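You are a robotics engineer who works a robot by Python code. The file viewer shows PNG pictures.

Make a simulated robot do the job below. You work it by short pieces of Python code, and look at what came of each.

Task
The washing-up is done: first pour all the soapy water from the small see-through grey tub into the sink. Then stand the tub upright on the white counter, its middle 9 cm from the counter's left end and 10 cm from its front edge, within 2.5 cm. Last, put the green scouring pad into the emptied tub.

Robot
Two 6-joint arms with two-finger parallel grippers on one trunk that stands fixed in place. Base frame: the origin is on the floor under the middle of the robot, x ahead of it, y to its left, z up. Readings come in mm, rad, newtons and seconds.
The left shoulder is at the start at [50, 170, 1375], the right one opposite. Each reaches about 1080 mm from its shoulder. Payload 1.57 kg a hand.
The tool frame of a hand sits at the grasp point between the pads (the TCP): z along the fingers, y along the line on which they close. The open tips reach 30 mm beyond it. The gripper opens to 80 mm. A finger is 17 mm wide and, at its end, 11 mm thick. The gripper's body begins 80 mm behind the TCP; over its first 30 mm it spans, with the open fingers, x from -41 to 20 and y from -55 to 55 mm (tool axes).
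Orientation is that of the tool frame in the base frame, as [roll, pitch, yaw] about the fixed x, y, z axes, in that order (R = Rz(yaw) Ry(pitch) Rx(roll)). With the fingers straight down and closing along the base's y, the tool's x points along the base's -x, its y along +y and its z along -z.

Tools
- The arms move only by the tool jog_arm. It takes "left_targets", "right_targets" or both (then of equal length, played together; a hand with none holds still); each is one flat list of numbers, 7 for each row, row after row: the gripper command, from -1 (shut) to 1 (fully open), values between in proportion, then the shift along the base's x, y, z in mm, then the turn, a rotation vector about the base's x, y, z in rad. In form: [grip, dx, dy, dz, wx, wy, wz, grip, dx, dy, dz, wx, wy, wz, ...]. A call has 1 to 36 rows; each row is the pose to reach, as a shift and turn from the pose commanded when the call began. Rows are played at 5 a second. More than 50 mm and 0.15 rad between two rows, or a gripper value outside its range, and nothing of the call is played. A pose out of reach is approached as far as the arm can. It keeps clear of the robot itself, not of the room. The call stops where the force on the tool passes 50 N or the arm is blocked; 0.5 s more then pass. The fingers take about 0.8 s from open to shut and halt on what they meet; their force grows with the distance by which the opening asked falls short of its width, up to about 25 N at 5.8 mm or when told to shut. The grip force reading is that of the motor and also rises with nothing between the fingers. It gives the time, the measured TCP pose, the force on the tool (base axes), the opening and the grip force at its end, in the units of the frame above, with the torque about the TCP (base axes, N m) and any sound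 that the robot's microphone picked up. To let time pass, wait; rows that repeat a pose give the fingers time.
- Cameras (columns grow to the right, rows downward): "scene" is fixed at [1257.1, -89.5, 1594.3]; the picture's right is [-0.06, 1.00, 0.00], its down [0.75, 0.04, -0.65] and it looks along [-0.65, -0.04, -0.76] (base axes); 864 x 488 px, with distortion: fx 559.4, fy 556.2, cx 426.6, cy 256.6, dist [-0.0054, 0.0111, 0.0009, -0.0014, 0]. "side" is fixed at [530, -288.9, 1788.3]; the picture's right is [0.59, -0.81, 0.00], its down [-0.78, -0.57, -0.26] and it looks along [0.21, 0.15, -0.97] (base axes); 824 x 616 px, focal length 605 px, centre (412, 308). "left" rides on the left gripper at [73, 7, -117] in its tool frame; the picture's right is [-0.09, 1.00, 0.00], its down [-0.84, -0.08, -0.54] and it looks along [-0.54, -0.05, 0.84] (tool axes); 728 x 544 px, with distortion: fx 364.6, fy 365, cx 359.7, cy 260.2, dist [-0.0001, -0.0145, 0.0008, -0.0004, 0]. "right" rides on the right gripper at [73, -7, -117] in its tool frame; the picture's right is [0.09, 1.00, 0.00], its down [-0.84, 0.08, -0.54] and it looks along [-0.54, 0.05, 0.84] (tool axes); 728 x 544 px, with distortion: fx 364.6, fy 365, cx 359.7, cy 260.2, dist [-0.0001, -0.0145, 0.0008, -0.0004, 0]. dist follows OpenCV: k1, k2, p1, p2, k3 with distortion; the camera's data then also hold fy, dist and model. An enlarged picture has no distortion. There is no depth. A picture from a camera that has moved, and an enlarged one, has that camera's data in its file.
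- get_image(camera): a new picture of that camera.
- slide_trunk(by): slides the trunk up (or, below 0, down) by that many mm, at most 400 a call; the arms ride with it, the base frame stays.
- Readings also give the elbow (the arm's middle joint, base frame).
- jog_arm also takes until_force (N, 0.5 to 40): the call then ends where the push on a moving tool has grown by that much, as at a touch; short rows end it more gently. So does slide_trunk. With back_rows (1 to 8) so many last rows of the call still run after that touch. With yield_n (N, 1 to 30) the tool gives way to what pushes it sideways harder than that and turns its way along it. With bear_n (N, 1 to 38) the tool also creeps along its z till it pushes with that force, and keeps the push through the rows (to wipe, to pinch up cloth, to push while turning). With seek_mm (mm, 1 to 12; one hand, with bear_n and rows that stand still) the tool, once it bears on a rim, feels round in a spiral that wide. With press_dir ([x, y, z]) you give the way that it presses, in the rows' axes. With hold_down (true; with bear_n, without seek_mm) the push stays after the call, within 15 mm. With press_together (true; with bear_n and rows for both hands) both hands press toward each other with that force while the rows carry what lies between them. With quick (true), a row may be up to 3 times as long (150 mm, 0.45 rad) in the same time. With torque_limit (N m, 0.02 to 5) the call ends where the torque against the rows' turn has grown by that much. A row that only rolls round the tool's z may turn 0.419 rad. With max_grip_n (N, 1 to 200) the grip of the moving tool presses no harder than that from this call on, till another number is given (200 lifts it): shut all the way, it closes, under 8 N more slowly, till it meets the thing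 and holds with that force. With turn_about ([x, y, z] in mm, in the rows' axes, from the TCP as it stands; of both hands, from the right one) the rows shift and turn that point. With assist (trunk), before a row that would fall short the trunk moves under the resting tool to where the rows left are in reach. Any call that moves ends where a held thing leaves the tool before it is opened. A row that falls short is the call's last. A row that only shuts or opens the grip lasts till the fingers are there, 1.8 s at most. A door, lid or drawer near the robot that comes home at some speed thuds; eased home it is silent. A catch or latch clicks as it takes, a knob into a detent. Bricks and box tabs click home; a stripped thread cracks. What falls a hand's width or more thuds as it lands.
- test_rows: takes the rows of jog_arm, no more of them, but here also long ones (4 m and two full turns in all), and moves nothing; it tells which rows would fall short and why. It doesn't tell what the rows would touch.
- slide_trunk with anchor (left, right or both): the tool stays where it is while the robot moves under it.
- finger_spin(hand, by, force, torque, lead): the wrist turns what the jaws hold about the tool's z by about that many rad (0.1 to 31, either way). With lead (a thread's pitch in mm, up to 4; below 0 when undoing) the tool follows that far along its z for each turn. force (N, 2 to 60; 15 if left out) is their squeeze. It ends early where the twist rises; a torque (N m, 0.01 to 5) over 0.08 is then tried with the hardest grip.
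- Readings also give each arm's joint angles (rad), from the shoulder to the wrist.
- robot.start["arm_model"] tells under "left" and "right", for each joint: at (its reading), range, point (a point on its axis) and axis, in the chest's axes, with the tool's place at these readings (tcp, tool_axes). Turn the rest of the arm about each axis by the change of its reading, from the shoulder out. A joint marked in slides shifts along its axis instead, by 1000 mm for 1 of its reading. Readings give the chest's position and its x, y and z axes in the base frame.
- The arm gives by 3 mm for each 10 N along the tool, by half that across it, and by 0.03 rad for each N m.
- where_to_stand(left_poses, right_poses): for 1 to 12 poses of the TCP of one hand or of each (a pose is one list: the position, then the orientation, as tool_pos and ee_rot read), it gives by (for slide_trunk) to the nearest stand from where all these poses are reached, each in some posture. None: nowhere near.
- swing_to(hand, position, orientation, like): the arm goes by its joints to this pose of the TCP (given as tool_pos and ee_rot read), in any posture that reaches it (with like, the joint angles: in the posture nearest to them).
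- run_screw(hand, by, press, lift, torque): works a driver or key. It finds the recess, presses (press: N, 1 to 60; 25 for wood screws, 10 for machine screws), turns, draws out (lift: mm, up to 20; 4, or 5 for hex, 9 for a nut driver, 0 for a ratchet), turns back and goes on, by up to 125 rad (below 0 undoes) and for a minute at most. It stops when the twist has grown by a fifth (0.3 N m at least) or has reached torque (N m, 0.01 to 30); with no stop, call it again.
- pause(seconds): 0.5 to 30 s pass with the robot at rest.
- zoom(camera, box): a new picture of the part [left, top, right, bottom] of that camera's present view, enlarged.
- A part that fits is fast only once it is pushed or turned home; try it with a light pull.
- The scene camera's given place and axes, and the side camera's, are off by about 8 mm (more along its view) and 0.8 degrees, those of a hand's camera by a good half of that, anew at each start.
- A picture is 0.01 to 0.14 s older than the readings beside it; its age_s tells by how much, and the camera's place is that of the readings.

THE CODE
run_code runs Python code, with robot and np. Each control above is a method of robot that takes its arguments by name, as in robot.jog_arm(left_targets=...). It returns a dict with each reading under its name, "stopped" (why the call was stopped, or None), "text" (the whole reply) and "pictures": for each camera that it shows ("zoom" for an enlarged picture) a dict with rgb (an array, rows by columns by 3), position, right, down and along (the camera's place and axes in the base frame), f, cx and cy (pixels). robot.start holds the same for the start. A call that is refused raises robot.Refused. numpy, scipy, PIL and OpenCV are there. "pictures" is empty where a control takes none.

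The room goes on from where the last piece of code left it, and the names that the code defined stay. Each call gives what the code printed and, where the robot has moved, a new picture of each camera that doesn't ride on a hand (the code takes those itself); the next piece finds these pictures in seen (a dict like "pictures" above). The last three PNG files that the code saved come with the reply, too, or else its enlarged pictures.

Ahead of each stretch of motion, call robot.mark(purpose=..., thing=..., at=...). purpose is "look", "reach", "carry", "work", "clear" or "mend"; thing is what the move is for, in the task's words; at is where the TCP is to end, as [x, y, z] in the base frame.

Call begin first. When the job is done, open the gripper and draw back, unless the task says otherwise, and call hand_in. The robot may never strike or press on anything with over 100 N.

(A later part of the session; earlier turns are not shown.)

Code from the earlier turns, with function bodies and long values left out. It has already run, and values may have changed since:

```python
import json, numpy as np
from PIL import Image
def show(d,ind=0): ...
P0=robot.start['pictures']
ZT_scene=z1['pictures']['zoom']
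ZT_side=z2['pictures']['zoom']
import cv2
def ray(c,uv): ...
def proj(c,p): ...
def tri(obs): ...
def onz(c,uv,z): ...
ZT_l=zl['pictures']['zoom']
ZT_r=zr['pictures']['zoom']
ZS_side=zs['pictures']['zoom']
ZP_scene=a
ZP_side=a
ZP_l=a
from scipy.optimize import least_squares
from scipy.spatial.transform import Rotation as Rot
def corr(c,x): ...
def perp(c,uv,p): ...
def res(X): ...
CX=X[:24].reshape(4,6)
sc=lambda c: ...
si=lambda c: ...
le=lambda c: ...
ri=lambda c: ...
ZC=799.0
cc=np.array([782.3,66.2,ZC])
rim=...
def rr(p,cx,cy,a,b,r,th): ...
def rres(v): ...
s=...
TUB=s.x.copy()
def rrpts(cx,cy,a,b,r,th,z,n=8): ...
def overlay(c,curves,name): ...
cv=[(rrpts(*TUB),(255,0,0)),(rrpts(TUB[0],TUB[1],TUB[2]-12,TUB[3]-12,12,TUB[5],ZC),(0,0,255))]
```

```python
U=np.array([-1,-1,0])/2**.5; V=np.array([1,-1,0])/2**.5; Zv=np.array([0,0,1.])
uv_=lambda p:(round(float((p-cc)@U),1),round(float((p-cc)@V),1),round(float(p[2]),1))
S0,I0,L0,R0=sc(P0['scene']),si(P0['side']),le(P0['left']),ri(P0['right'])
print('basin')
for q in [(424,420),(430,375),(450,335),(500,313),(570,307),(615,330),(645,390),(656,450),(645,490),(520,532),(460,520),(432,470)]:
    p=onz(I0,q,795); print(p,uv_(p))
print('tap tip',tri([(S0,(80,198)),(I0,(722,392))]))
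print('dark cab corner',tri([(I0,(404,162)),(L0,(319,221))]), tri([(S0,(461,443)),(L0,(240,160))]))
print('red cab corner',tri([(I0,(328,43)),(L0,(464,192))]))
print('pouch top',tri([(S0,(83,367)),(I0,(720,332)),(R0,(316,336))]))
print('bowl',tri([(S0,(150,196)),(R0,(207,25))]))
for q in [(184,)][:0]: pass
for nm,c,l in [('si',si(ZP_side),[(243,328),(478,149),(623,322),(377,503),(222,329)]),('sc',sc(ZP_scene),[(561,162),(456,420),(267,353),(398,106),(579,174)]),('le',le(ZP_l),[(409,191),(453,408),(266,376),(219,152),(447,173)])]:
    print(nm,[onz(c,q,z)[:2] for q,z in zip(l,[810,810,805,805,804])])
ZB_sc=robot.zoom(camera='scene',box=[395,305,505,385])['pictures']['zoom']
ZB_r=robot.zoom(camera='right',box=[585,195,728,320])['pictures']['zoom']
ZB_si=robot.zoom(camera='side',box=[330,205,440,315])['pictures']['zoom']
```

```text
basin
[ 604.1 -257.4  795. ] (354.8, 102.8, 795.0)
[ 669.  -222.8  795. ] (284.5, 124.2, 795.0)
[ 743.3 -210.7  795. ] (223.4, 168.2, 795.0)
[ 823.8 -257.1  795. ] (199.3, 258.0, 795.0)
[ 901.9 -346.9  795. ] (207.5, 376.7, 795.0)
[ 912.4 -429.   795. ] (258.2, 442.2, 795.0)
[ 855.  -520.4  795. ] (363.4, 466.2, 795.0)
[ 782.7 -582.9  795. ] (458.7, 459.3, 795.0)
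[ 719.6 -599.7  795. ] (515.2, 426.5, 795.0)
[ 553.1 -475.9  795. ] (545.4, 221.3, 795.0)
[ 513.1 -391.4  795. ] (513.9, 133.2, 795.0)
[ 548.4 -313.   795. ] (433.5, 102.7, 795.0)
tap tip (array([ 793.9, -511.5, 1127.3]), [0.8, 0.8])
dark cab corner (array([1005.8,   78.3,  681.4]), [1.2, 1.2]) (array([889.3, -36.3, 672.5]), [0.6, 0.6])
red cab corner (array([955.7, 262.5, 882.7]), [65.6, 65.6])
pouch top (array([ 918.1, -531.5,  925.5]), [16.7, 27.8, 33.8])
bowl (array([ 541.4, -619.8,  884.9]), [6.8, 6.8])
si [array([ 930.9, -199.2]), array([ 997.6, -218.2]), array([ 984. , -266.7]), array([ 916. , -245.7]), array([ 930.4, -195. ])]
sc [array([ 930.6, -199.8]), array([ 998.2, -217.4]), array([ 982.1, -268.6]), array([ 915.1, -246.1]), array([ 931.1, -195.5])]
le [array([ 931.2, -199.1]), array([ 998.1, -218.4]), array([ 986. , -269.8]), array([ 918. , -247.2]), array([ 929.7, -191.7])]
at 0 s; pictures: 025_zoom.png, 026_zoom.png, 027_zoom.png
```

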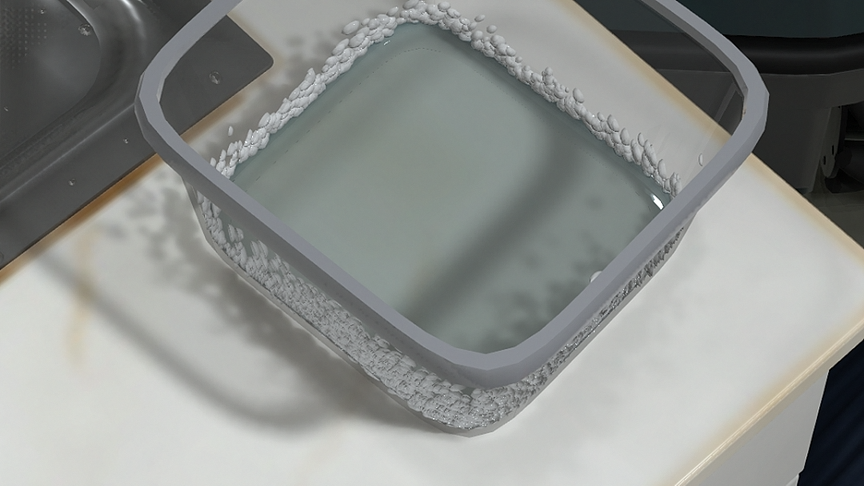

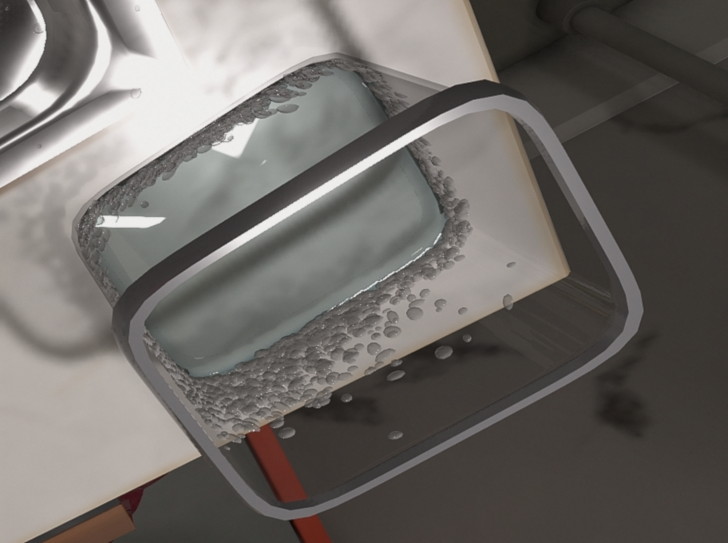

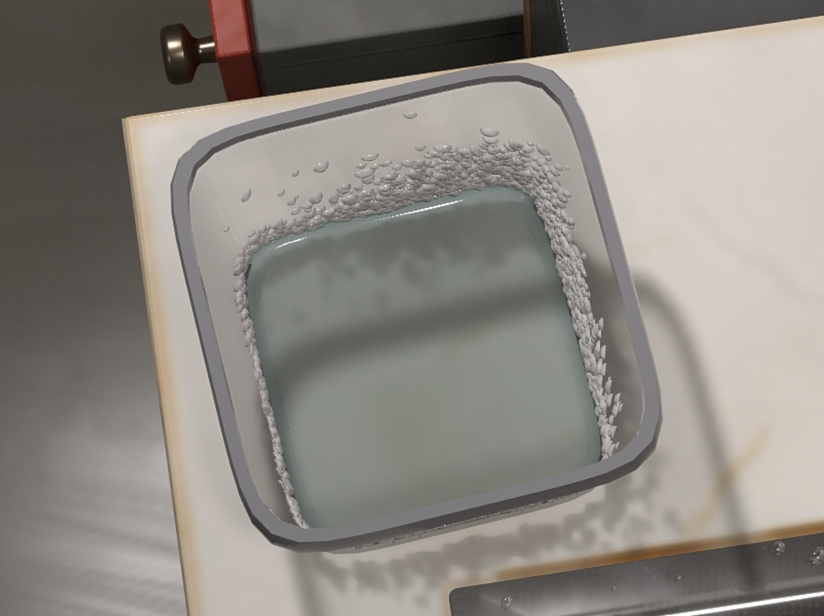

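```python
def pz(c,uv,z):
    o,d=ray(c,uv); return o+d*(z-o[2])/d[2]
base=[(sc(ZB_sc),[(210,245),(300,318),(417,415),(445,430),(468,436),(490,430),(682,232)]),(ri(ZB_r),[(72,226),(80,210),(200,125),(303,62),(332,54)])]
s=least_squares(lambda v:[rr(pz(c,q,ZC+1),TUB[0],TUB[1],v[0],v[1],v[2],TUB[5]) for c,l in base for q in l],[46,50,12],bounds=([30,30,3],[60,60,25]));print(s.x,s.fun.round(1))
wat=[(si(ZB_si),[(250,270),(262,248),(400,210),(495,187),(530,197),(570,330),(600,440),(275,410)]),(le(ZT_l),[(270,125),(245,205),(224,300),(235,322),(330,380),(430,430)]),(sc(ZB_sc),[(235,172),(310,105),(400,27),(430,25),(540,100),(665,195)]),(ri(ZB_r),[(195,377),(320,318),(435,247),(444,220),(400,130)])]
s=least_squares(lambda v:[rr(pz(c,q,v[3]),v[4],v[5],v[0],v[1],v[2],TUB[5]) for c,l in wat for q in l],[46,50,12,810,770,-59],bounds=([30,30,3,790,700,-100],[60,60,25,850,800,0]));print(s.x,s.fun.round(1))
rin=[(si(ZB_si),[(187,210),(213,340),(243,475),(300,115),(450,85),(580,150),(612,275),(640,390),(400,507),(550,473)]),(le(ZT_l),[(143,120),(125,210),(108,300),(200,403),(320,470),(470,360),(340,158)]),(ri(ZB_r),[(250,240),(400,148),(570,195),(605,260),(450,425),(560,373),(200,420)])]
s=least_squares(lambda v:[rr(pz(c,q,v[3]),v[4],v[5],v[0],v[1],16,v[2]) for c,l in rin for q in l],[56,60,TUB[5],864,770,-59],loss='soft_l1');print(s.x,s.fun.round(1))
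```

```text
[47.728 49.752 13.141] [ 0.9 -0.2  0.3 -0.7 -0.1 -0.1  1.4 -0.6 -1.   0.4 -0.6  0.3]
[ 46.566  49.673  14.983 806.798 770.746 -59.72 ] [-0.5  0.1 -0.3  0.2  0.7 -0.8 -0.4  0.4  0.2 -0.2 -0.3  0.6  0.3 -0.   0.3 -0.1  0.1 -0.3 -1.  -0.4 -0.  -0.1  0.2 -0.3  1.7]
[ 57.472  60.211  -0.7   862.831 770.38  -58.47 ] [-0.9  0.3  0.6  2.6  1.2  0.8  0.5 -0.2 -0.1  0.3  1.6  0.4 -1.3 -0.2 -0.4 -0.8 -0.2 -0.5 -0.1  0.1 -0.  -2.9 -0.1 -0.3]
at 0 s; pictures: none, as the robot has not moved
```

```python
LW=220.0
last=robot.start
def pose(r=None):
    r=r or last
    return np.array(r['right_tool_pos'],float),Rot.from_euler('xyz',r['right_ee_rot']).as_matrix()
def mk(path,r=None):
    """path: list of (grip, tcp_xy, R); wrist height stays"""
    p0,Rm=pose(r); Wz=p0[2]-LW*Rm[2,2]; rows=[];prev=np.zeros(3);pR=Rm;ms=mr=0
    for g,xy,R in path:
        d=np.array([xy[0],xy[1],Wz+LW*R[2,2]])-p0
        rows+=[float(g),*map(float,d),*map(float,Rot.from_matrix(R@Rm.T).as_rotvec())]
        ms=max(ms,np.linalg.norm(d-prev));mr=max(mr,Rot.from_matrix(R@pR.T).magnitude());prev=d;pR=R
    print('rows',len(path),'max step %.1f mm %.3f rad'%(ms,mr))
    return rows
ss=lambda t:(lambda t:t*t*(3-2*t))(np.clip(t,0,1))
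def slerp(Ra,Rb,t): return Rot.from_rotvec(Rot.from_matrix(Rb@Ra.T).as_rotvec()*t).as_matrix()@Ra
def line(xy,R,g0,g1,N,r=None):
    p0,Rm=pose(r)
    return [(g0+(g1-g0)*ss(i/N),p0[:2]+(np.array(xy[:2])-p0[:2])*ss(i/N),slerp(Rm,R,ss(i/N))) for i in range(1,N+1)]
def rep(r):
    global last; last=r
    print('stopped',r['stopped']); print(r['text'])
th=np.radians(-40.0); A=np.array([np.cos(th),np.sin(th),0]); B=np.array([-np.sin(th),np.cos(th),0])
TC=np.array([770.5,-59.3,0]); ZR=863.5
al=np.radians(10.5)
zt=-Zv*np.cos(al)-A*np.sin(al); xt=-B; yt=np.cross(zt,xt)
RG=np.column_stack([xt,yt,zt]); PG=TC+A*57.7+Zv*853.5
print(RG,PG,Rot.from_matrix(RG).as_euler('xyz'))
gw=lambda w:w/40-1
path1=line(PG,RG,1,gw(48),15); rows1=mk(path1)
print(robot.test_rows(right_targets=rows1)['text'])
# pour poses tested at the present trunk height (reach does not depend on it)
lip_t=RG.T@(TC-A*61.4+Zv*ZR-PG)
def tilt(deg): return Rot.from_rotvec(-B*np.radians(deg)).as_matrix()
print('check tilt: p ->',tilt(90)@(-A))
LIP=cc+U*312+V*330; print('lip',LIP)
pp=[path1[-1]]
for d in (0,20,40,60,70,80,90,100,110,120):
    R=tilt(d)@RG; pp.append((0,(LIP-R@lip_t)[:2],R))
    W=LIP-R@lip_t-LW*R[:,2]; print(d,'W xy',W[:2].round(),'r',np.hypot(W[0]-50,W[1]+170.6).round(),'lip-W z',(R@lip_t+LW*R[:,2])[2].round())
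print(robot.test_rows(right_targets=mk(pp))['text'])
```

```text
[[-0.643 -0.753 -0.14 ]
 [-0.766  0.632  0.117]
 [-0.     0.182 -0.983]] [814.701 -96.389 853.5  ] [ 2.958  0.    -2.269]
rows 15 max step 43.8 mm 0.089 rad
every row is in reach
check tilt: p -> [-0.  0. -1.]
lip [ 795.028 -387.763  799.   ]
0 W xy [ 917. -490.] r 924.0 lip-W z -206.0
20 W xy [ 856. -439.] r 849.0 lip-W z -248.0
40 W xy [ 787. -381.] r 766.0 lip-W z -260.0
60 W xy [ 719. -324.] r 687.0 lip-W z -241.0
70 W xy [ 688. -298.] r 651.0 lip-W z -220.0
80 W xy [ 661. -275.] r 619.0 lip-W z -193.0
90 W xy [ 637. -255.] r 593.0 lip-W z -159.0
100 W xy [ 618. -239.] r 572.0 lip-W z -121.0
110 W xy [ 605. -228.] r 558.0 lip-W z -79.0
120 W xy [ 597. -222.] r 550.0 lip-W z -35.0
rows 11 max step 439.0 mm 0.891 rad
right hand would fall short: row 2, 3, 4 (row 2: joint 2, 3 at its end (1 is at the shoulder); short by 106.0 mm and 0.0 rad; another posture of the arm reaches the last pose; with assist the robot looks for a place from which the rows are in reach)
at 0 s; pictures: scene, side
```

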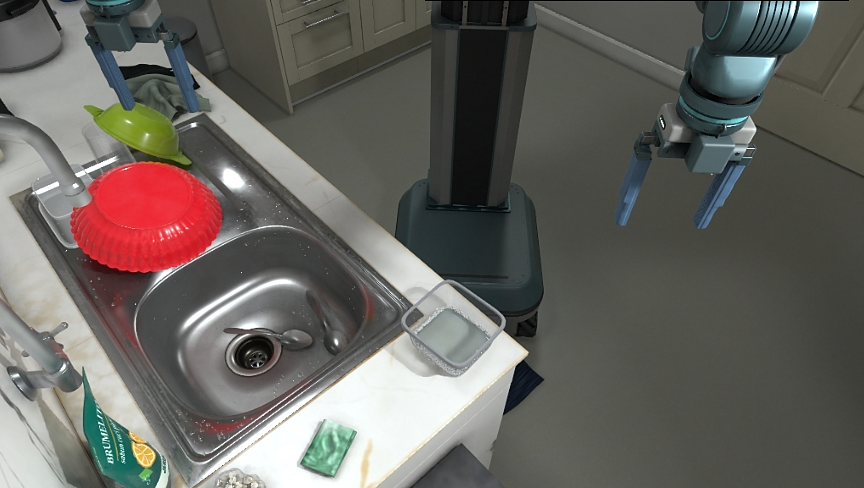

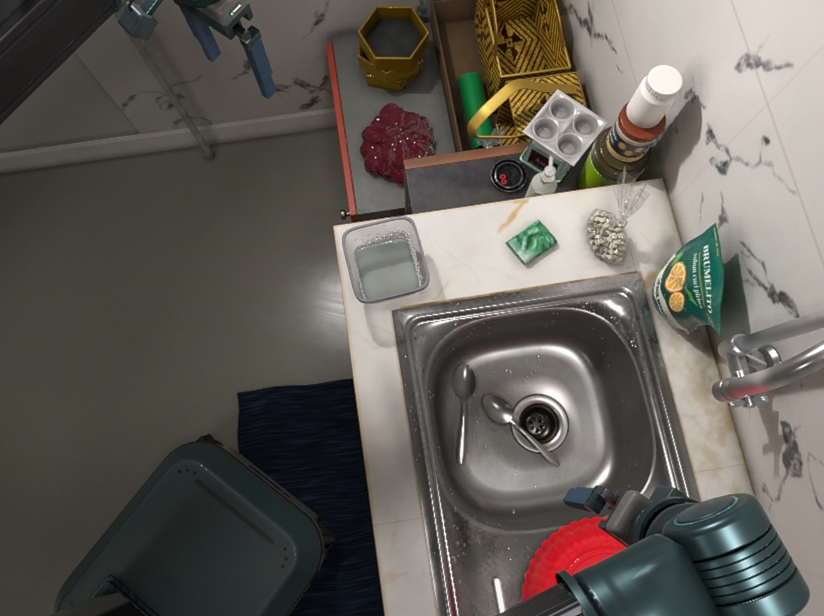

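```python
robot.mark(purpose='reach',thing='small see-through grey tub',at=[float(v) for v in PG])
r=robot.jog_arm(right_targets=rows1); rep(r)
c=robot.get_image(camera='right')['pictures']['right']; H1=c
overlay(c,[(rrpts(*TUB),(255,0,0))],'h1.png')
print({k:v for k,v in c.items() if k!='rgb'})
```

```text
stopped None
time: 3.4
left_tool_pos: [794.1, 169.4, 1153.0]
left_ee_rot: [-3.141, -0.001, 3.141]
left_wrist_force: [-0.9, -0.2, -0.4]
left_moment: [-0.01, -0.03, 0.02]
left_gripper_width: 79.7
left_finger_force: 0.1
left_joint angles: [0.0, 0.0, 0.147, 0.195, 0.0, -1.571, 0.0]
left_elbow: [693.0, 172.1, 1375.0]
right_tool_pos: [815.9, -96.0, 1155.4]
right_ee_rot: [2.957, 0.001, -2.27]
right_wrist_force: [-0.5, -1.0, -0.2]
right_moment: [0.01, -0.03, 0.01]
right_gripper_width: 47.9
right_finger_force: 0.1
right_joint angles: [-0.059, 0.0, 0.195, 0.199, 0.129, -1.702, -0.805]
right_elbow: [744.8, -130.2, 1376.1]
right joints allow a turn about the tool's z of: [3.665, -2.094]
trunk travel left (down, up): [-880.0, 90.0]
chest position: [4.5, -0.1, 1373.6]
chest axes: [[1.0, 0.0, -0.0019], [0.0, 1.0, -0.0001], [0.0019, 0.0001, 1.0]]
{'position': array([ 788.9, -173. , 1269. ]), 'right': array([-0.809,  0.559,  0.182]), 'down': array([0.556, 0.624, 0.549]), 'along': array([ 0.194,  0.545, -0.815]), 'f': 364.6, 'cx': 359.7, 'cy': 260.2, 'fy': 365.0, 'dist': array([-0.   , -0.015,  0.001, -0.   ,  0.   ]), 'model': 'radial', 'age_s': 0.03}
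at 3 s; pictures: scene, side, h1.png
```

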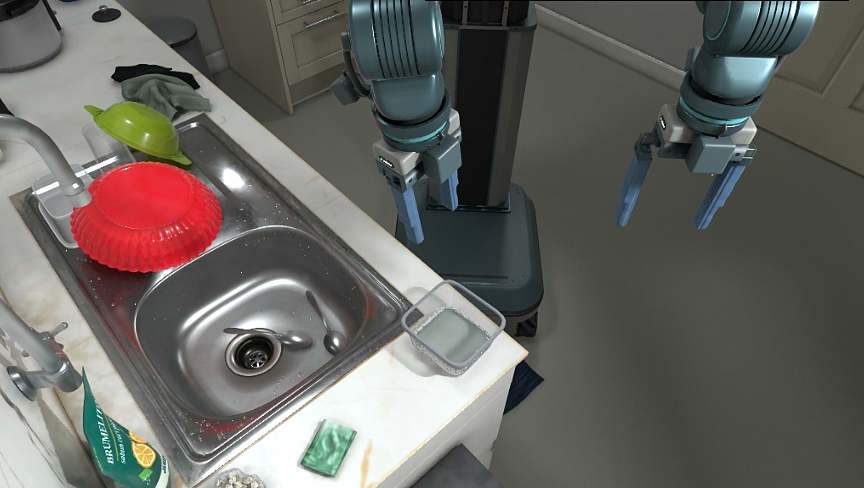

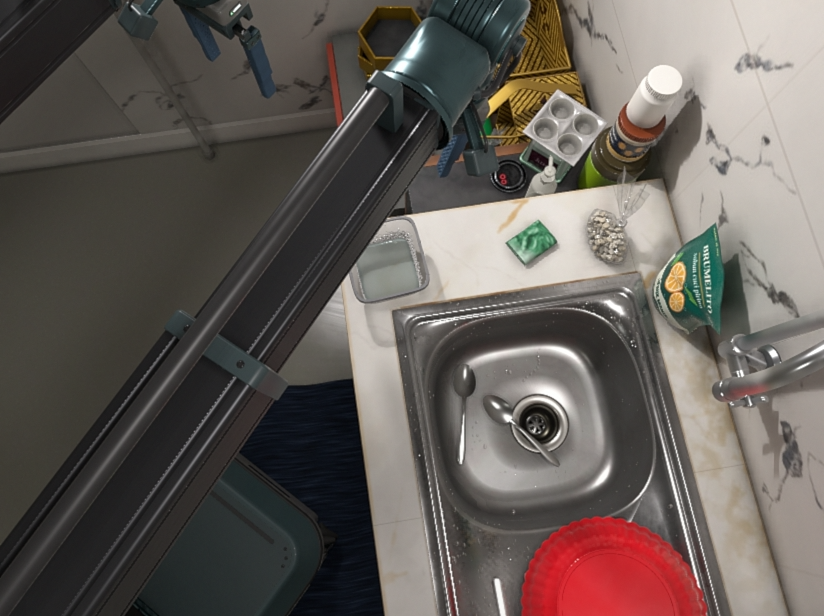

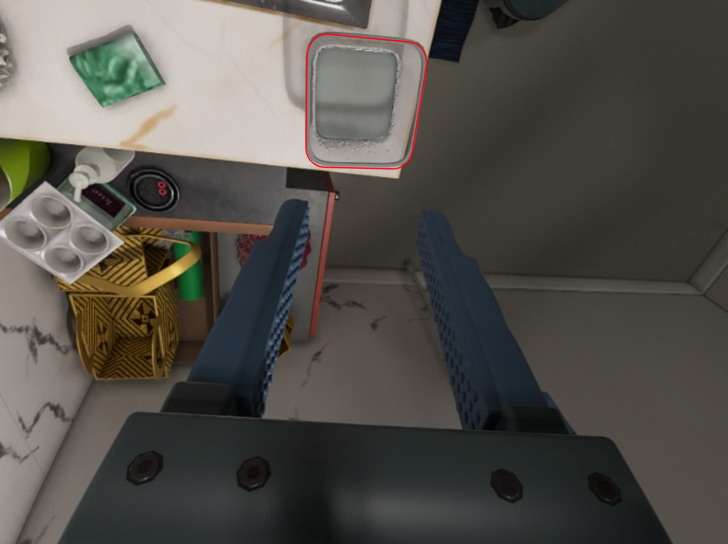

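```python
r=robot.slide_trunk(by=-302); rep(r)
c=robot.get_image(camera='right')['pictures']['right']; H2=c
overlay(c,[(rrpts(*TUB),(255,0,0))],'h2.png')
z=robot.zoom(camera='scene',box=[370,230,550,390])['pictures']['zoom']; Image.fromarray(z['rgb']).save('z.png')
```

```text
stopped None
time: 7.2
left_tool_pos: [793.8, 171.0, 850.4]
left_ee_rot: [-3.141, -0.001, 3.141]
left_wrist_force: [-0.1, 0.4, -0.3]
left_moment: [0.03, 0.0, 0.01]
left_gripper_width: 79.7
left_finger_force: 0.1
left_joint angles: [0.0, 0.0, 0.147, 0.195, 0.0, -1.571, 0.0]
left_elbow: [691.5, 170.2, 1072.2]
right_tool_pos: [814.2, -95.2, 853.9]
right_ee_rot: [2.955, 0.002, -2.27]
right_wrist_force: [-0.7, 0.5, -0.2]
right_moment: [0.0, 0.02, 0.0]
right_gripper_width: 47.9
right_finger_force: 0.1
right_joint angles: [-0.059, 0.0, 0.195, 0.199, 0.131, -1.702, -0.803]
right_elbow: [743.8, -131.6, 1074.4]
trunk travel left (down, up): [-578.0, 392.0]
chest position: [1.7, -0.2, 1072.1]
chest axes: [[1.0, 0.0, -0.0018], [0.0, 1.0, -0.0001], [0.0018, 0.0001, 1.0]]
at 7 s; pictures: scene, side, h2.png, z.png
```

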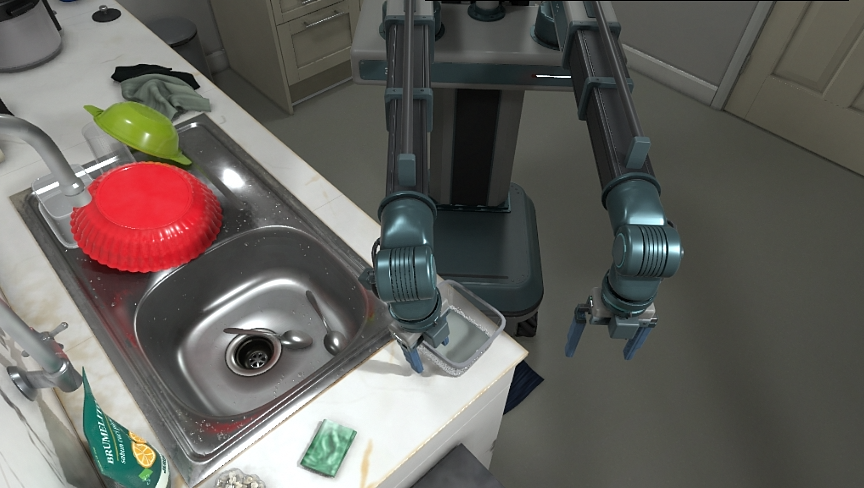

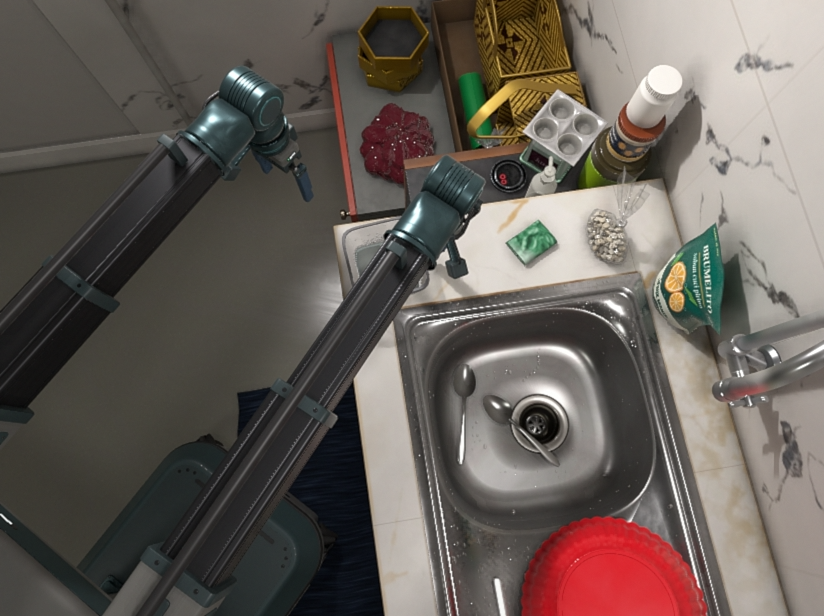

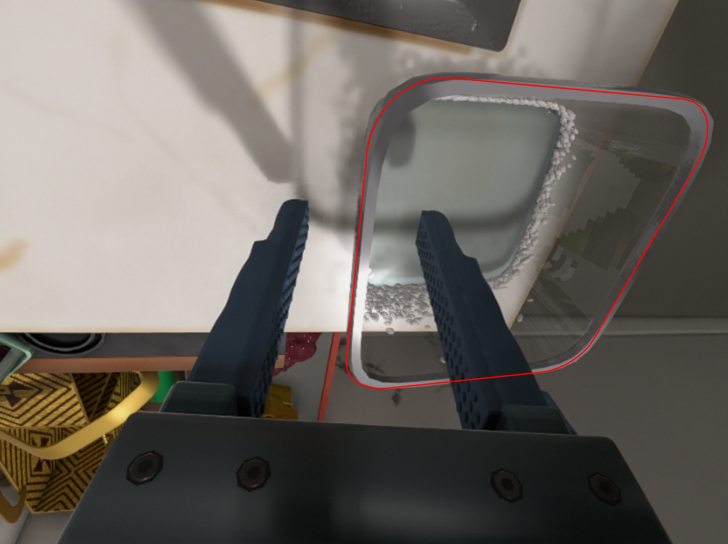

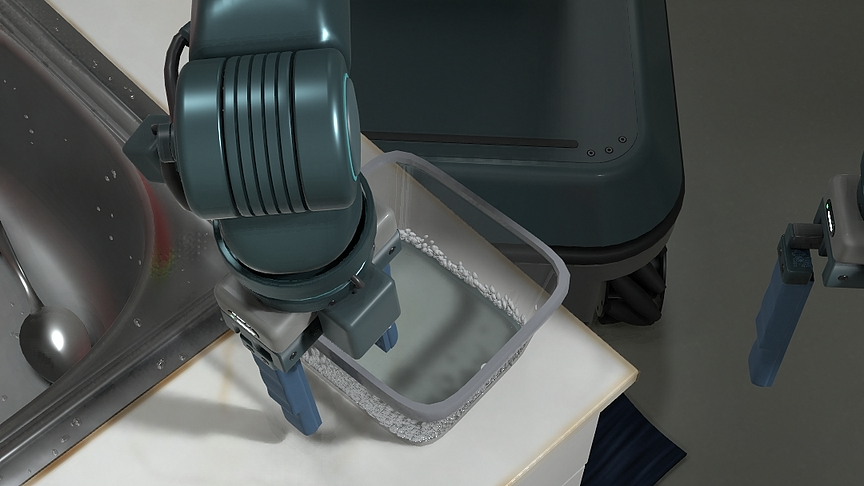

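```python
r=robot.jog_arm(right_targets=[-1,0,0,0,0,0,0]); rep(r)
c=robot.get_image(camera='right')['pictures']['right']; H3=c
overlay(c,[(rrpts(*TUB),(255,0,0))],'h3.png')
z=sc(robot.zoom(camera='scene',box=[370,230,550,390])['pictures']['zoom']); overlay(z,[(rrpts(*TUB),(255,0,0))],'z.png')
```

```text
stopped None
time: 8.3
left_tool_pos: [794.0, 171.0, 850.7]
left_ee_rot: [-3.141, -0.001, 3.141]
left_wrist_force: [-0.9, -0.4, 0.1]
left_mean force: [-0.06, 0.32, 0.04]
left_moment: [0.03, -0.01, -0.01]
left_gripper_width: 79.7
left_finger_force: 0.1
left_joint angles: [0.0, 0.0, 0.147, 0.195, 0.0, -1.571, 0.0]
left_elbow: [692.9, 169.5, 1072.6]
right_tool_pos: [815.7, -96.8, 854.4]
right_ee_rot: [2.955, 0.001, -2.27]
right_wrist_force: [-0.2, 0.4, -0.5]
right_mean force: [0.02, 0.13, 0.02]
right_moment: [-0.04, -0.06, 0.0]
right_gripper_width: 3.0
right_finger_force: 25.0
right_joint angles: [-0.059, 0.0, 0.195, 0.201, 0.129, -1.702, -0.803]
right_elbow: [745.2, -129.4, 1073.1]
right joints allow a turn about the tool's z of: [3.665, -2.094]
trunk travel left (down, up): [-578.0, 392.0]
chest position: [1.7, -0.2, 1072.4]
chest axes: [[1.0, 0.0, -0.0019], [0.0, 1.0, -0.0001], [0.0019, 0.0001, 1.0]]
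at 8 s; pictures: scene, side, h3.png, z.png
```

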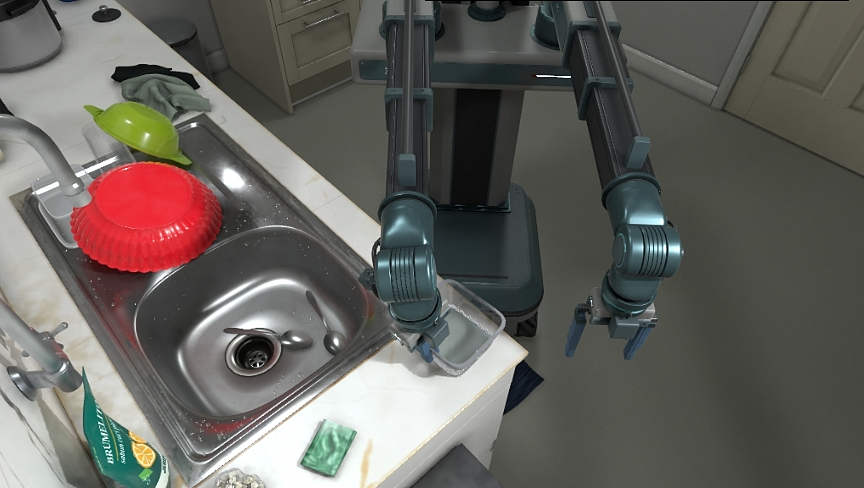

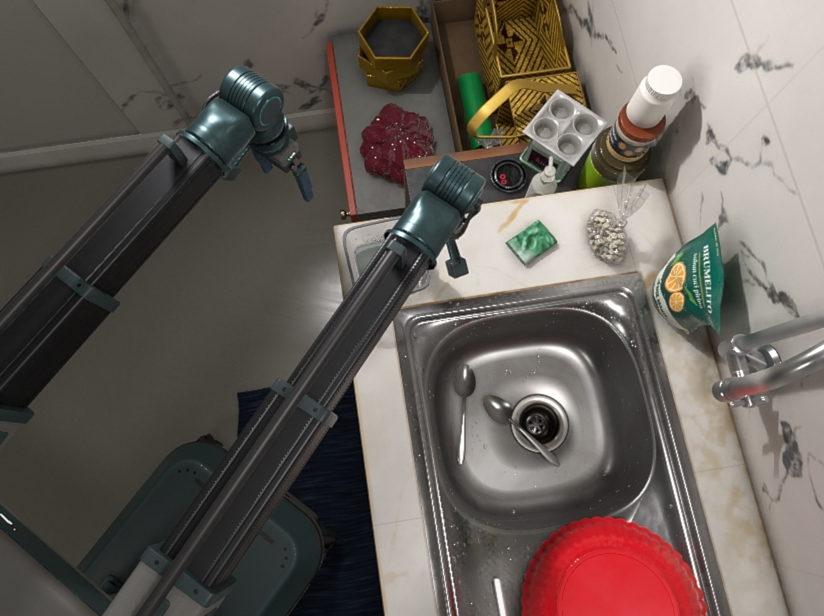

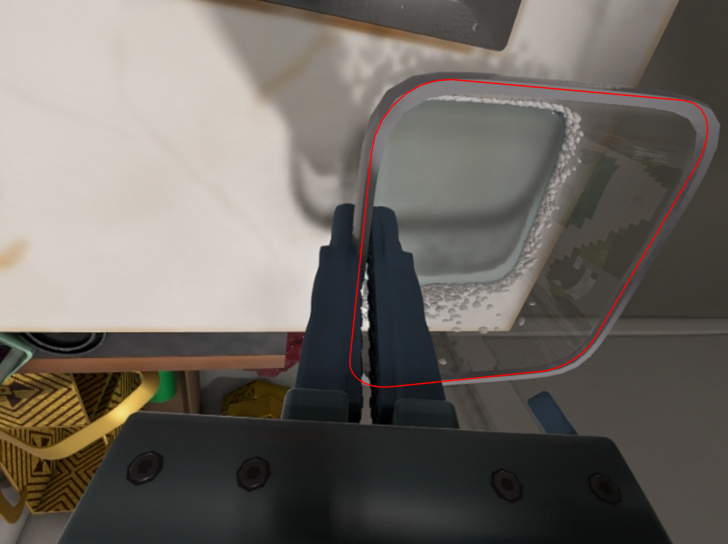

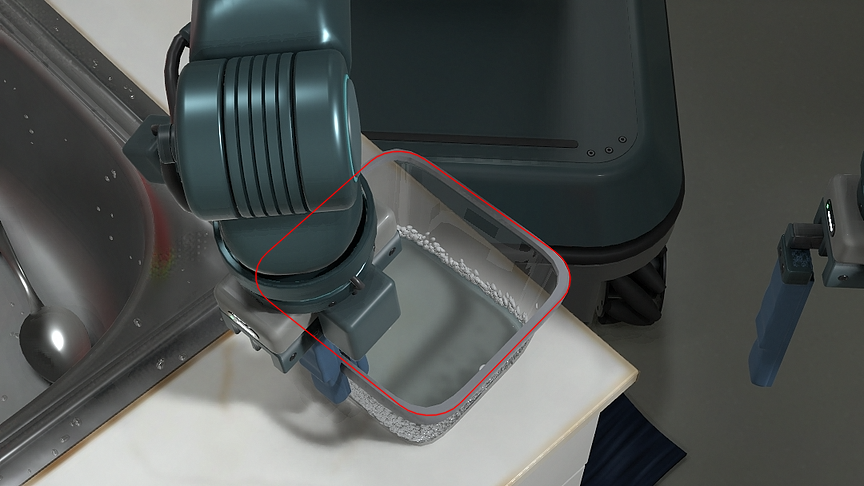

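```python
PG_m,RG_m=pose(); chest_g=last['chest position'][2]
LIP=cc+U*312+V*325
R45=tilt(42)@RG
robot.mark(purpose='carry',thing='small see-through grey tub',at=[float(v) for v in np.r_[(LIP-R45@lip_t)[:2],860]])
r=robot.slide_trunk(by=45); rep(r)
c=robot.get_image(camera='right')['pictures']['right']; H4=c
T2=TUB.copy(); T2[6]+=pose()[0][2]-PG_m[2]
overlay(c,[(rrpts(*T2),(255,0,0))],'h4.png')
z=sc(robot.zoom(camera='scene',box=[370,220,550,380])['pictures']['zoom']); overlay(z,[(rrpts(*T2),(255,0,0))],'z.png')
```

```text
stopped None
time: 9.4
left_tool_pos: [793.1, 169.0, 896.7]
left_ee_rot: [-3.141, -0.001, 3.141]
left_wrist_force: [0.7, -0.1, -0.5]
left_moment: [-0.01, -0.02, 0.0]
left_gripper_width: 79.7
left_finger_force: 0.0
left_joint angles: [0.0, 0.0, 0.147, 0.195, 0.0, -1.571, 0.0]
left_elbow: [692.3, 167.6, 1119.9]
right_tool_pos: [815.6, -97.5, 899.6]
right_ee_rot: [2.957, 0.001, -2.27]
right_wrist_force: [0.7, 0.4, -0.4]
right_moment: [-0.01, 0.0, 0.03]
right_gripper_width: 17.4
right_finger_force: 0.0
right_joint angles: [-0.059, 0.0, 0.195, 0.199, 0.129, -1.702, -0.803]
right_elbow: [748.1, -129.7, 1116.5]
trunk travel left (down, up): [-623.0, 347.0]
chest position: [2.2, 0.0, 1117.3]
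chest axes: [[1.0, 0.0, -0.0019], [0.0, 1.0, -0.0001], [0.0019, 0.0001, 1.0]]
at 11 s; pictures: scene, side, h4.png, z.png
```

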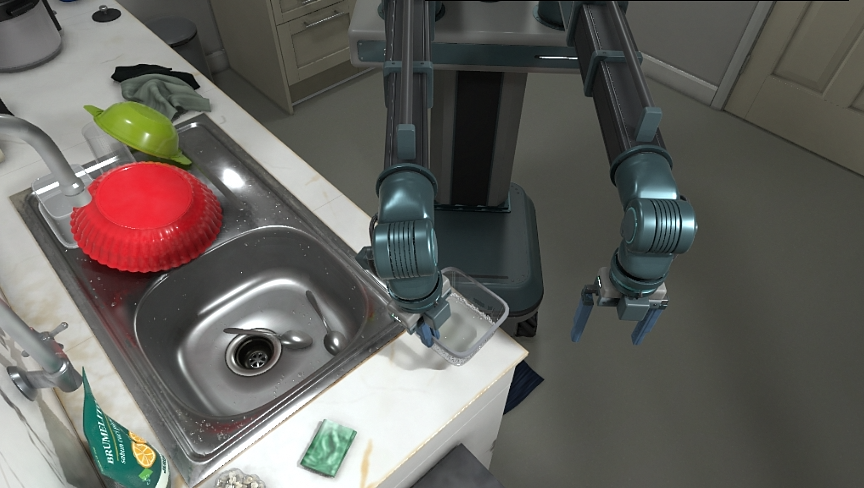

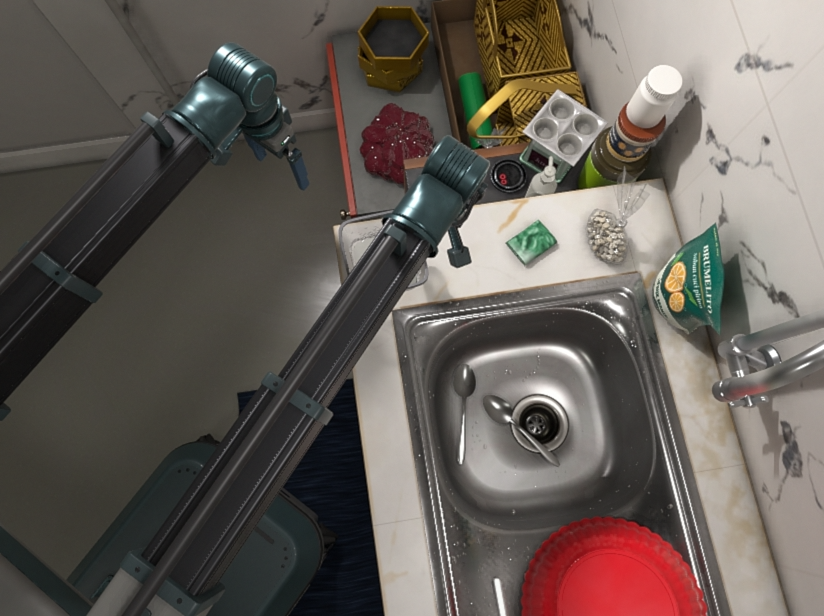

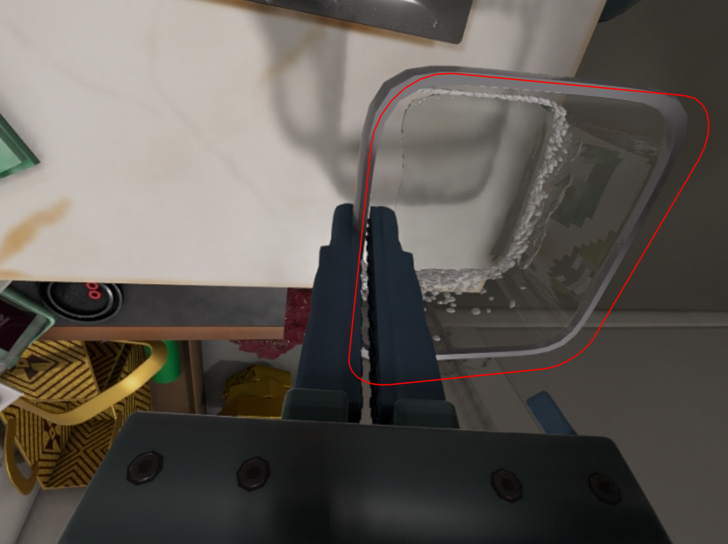

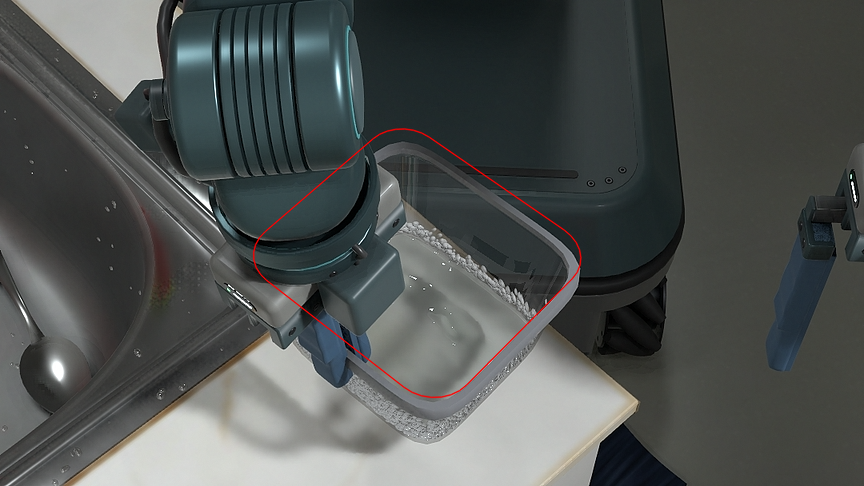

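```python
r=robot.pause(seconds=0.5); rep(r)
c=robot.get_image(camera='right')['pictures']['right']; H5=c
Image.fromarray(c['rgb']).save('h5.png')
Z5_sc=sc(robot.zoom(camera='scene',box=[390,255,530,380])['pictures']['zoom']); Image.fromarray(Z5_sc['rgb']).save('z5a.png')
Z5_l=robot.zoom(camera='left',box=[0,0,364,272])['pictures']['zoom']
c=robot.get_image(camera='left')['pictures']['left']; L5=c
Image.fromarray(c['rgb']).save('l5.png')
```

```text
stopped None
time: 12.1
left_tool_pos: [793.1, 169.0, 896.7]
left_ee_rot: [-3.141, -0.001, 3.141]
left_wrist_force: [-0.2, 0.5, -0.3]
left_mean force: [-0.46, -0.11, 0.11]
left_moment: [0.0, -0.01, -0.02]
left_gripper_width: 79.7
left_finger_force: 0.0
left_joint angles: [0.0, 0.0, 0.147, 0.195, 0.0, -1.571, 0.0]
left_elbow: [692.3, 167.6, 1119.9]
right_tool_pos: [815.5, -97.5, 899.6]
right_ee_rot: [2.955, 0.001, -2.27]
right_wrist_force: [-0.9, 0.1, -1.2]
right_mean force: [-0.09, -0.16, -0.83]
right_moment: [-0.06, -0.05, -0.02]
right_gripper_width: 2.7
right_finger_force: 24.6
right_joint angles: [-0.059, 0.0, 0.195, 0.199, 0.131, -1.702, -0.803]
right_elbow: [748.1, -129.7, 1116.5]
trunk travel left (down, up): [-623.0, 347.0]
chest position: [2.2, 0.0, 1117.3]
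chest axes: [[1.0, 0.0, -0.0019], [0.0, 1.0, -0.0001], [0.0019, 0.0001, 1.0]]
at 12 s; pictures: scene, side, h5.png, z5a.png, l5.png
```

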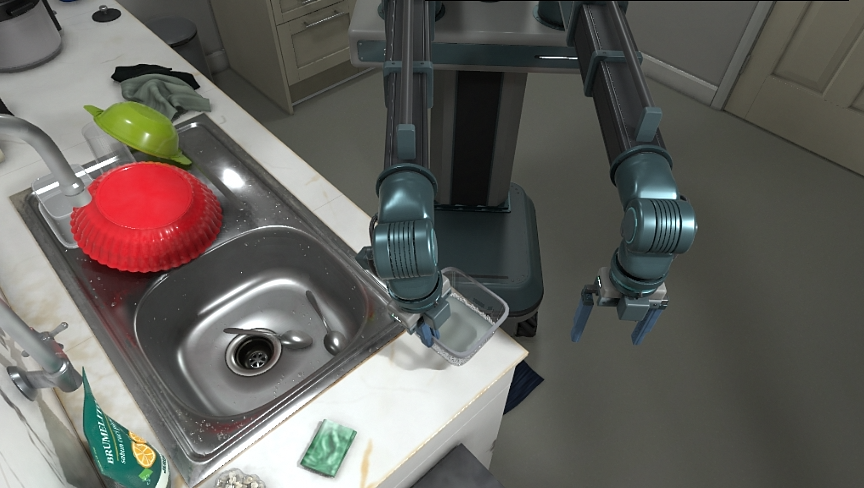

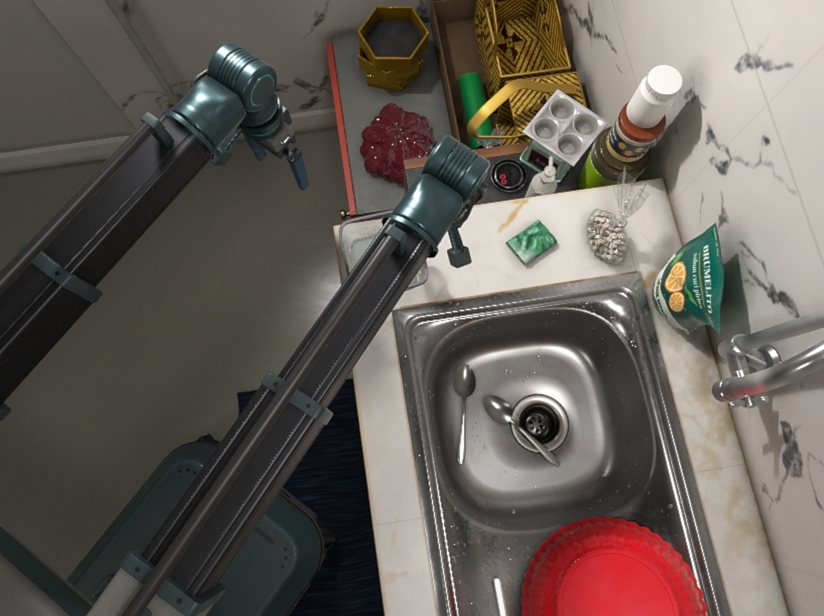

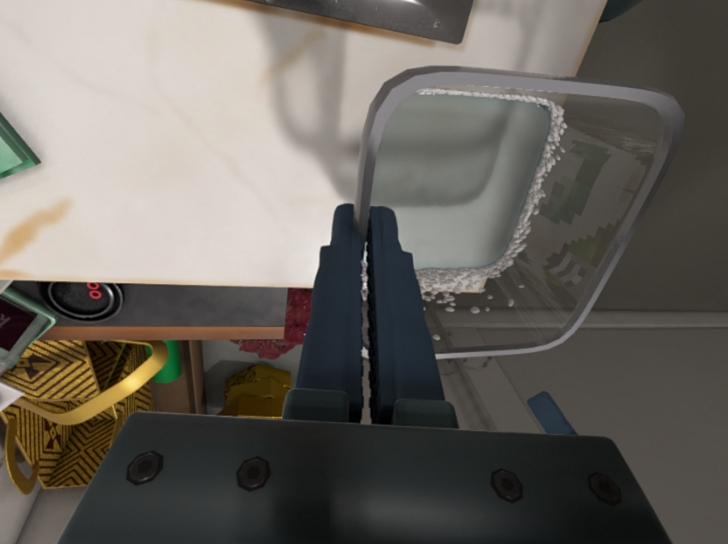

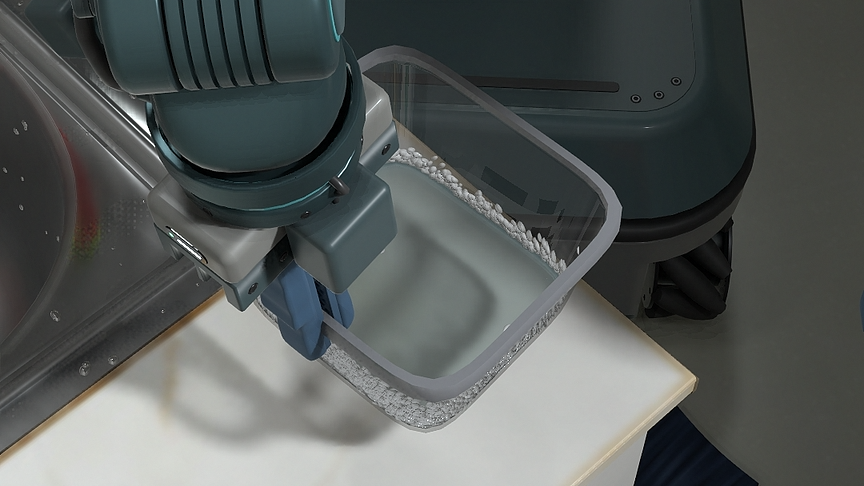

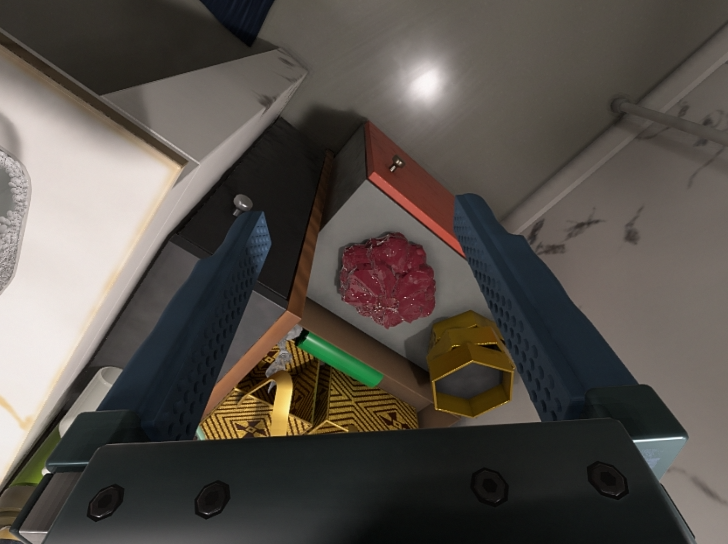

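```python
Z5_r=robot.zoom(camera='right',box=[310,50,720,380])['pictures']['zoom']
Z5_si=si(robot.zoom(camera='side',box=[325,195,445,305])['pictures']['zoom'])
Z5_sc2=sc(robot.zoom(camera='scene',box=[400,310,480,370])['pictures']['zoom'])
```

```text
at 12 s; pictures: 052_zoom.png, 053_zoom.png, 054_zoom.png
```

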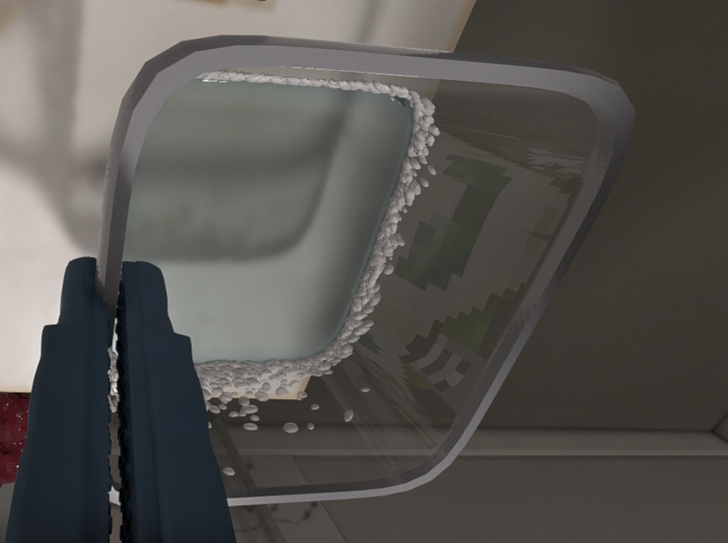

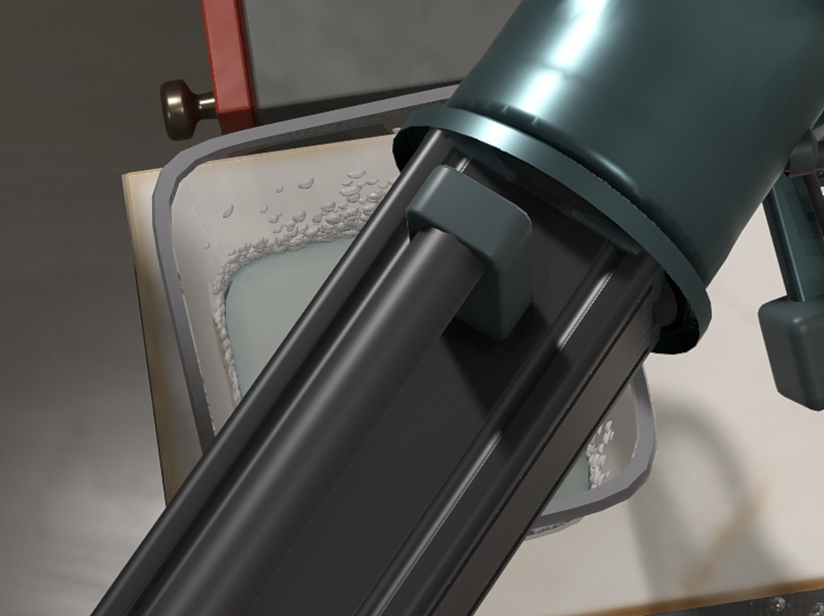

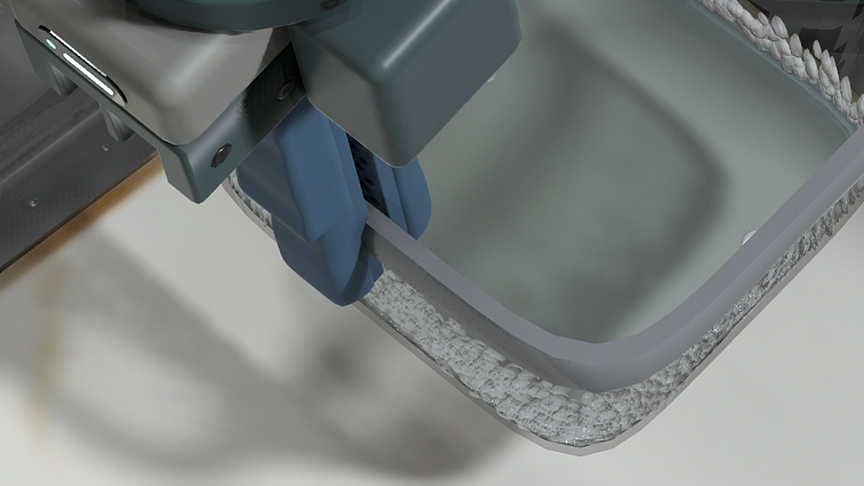

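```python
def fit_tub(outer,inner,x0):
    def f(v):
        R=Rot.from_rotvec(v[3:]).as_matrix()@np.column_stack([A,B,Zv]); out=[]
        for obs,(a,b,rad) in((outer,(61.4,64.9,20.7)),(inner,(57.2,60.5,16.5))):
            for c,l in obs:
                for q in l:
                    o,d=ray(c,q); o=R.T@(o-v[:3]); d=R.T@d; p=o-d*o[2]/d[2]
                    out.append(rr(p,0,0,a,b,rad,0))
        return out
    s=least_squares(f,x0,loss='soft_l1',x_scale=[1,1,1,.01,.01,.01]); 
    print('rim centre',s.x[:3].round(1),'rot deg about A,B,Z',np.degrees([s.x[3:]@A,s.x[3:]@B,s.x[5]]).round(1),'res',np.round(s.fun,1))
    return s.x[:3],Rot.from_rotvec(s.x[3:]).as_matrix()@np.column_stack([A,B,Zv])
outer=[(Z5_sc,[(372,51),(390,46),(410,49),(500,111),(598,177),(613,192),(622,210)]),
(Z5_si,[(153,200),(162,168),(185,147),(300,112),(450,85),(170,310),(197,430),(655,440)]),
(Z5_r,[(634,120),(615,180),(560,290),(500,390),(455,465),(410,490),(300,502),(400,56),(520,67),(116,190)])]
inner=[(Z5_sc,[(530,296),(600,227)]),(Z5_sc2,[(420,245),(500,305),(552,338),(597,343),(640,332),(760,228),(840,150)]),
(Z5_r,[(230,64),(350,72),(500,85),(560,92),(133,190),(147,125)]),(Z5_si,[(170,215),(188,310),(210,420),(637,440)])]
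Tc,TR=fit_tub(outer,inner,[770,-59,895,0,0,0])
p,Rm=pose()
print('gripped rim point in tool frame',Rm.T@(Tc+TR@[59.3,0,0]-p))
def tubcurves(Tc,TR): return [(rrpts(0,0,61.4,64.9,20.7,0,0)@TR.T+Tc,(255,0,0)),(rrpts(0,0,47.7,49.8,13,0,-64.5)@TR.T+Tc,(0,0,255))]
print('base z range',tubcurves(Tc,TR)[1][0][:,2].min(),tubcurves(Tc,TR)[1][0][:,2].max())
overlay(Z5_r,tubcurves(Tc,TR),'o1.png');overlay(Z5_sc,tubcurves(Tc,TR),'o2.png')
```

```text
rim centre [769.3 -58.2 895.6] rot deg about A,B,Z [ 1.1  2.5 -1.2] res [-0.1 -0.6 -2.1 -3.7 -2.4 -1.9 -0.1 -0.3 -0.4 -1.2  0.8  0.3  1.   0.5  0.1  0.3 -0.   2.3  1.4  1.4 -1.4  0.1 -0.6 -0.  -0.4 -1.3 -1.3  1.   0.4
 -0.1 -0.5 -0.1  1.3  1.5 -1.  -0.1  0.6  0.5  0.1 -0.8 -0.2  0.3  0.6 -0.6]
gripped rim point in tool frame [0.835 0.184 6.73 ]
base z range 828.3986266855017 833.991175397455
at 12 s; pictures: o1.png, o2.png
```

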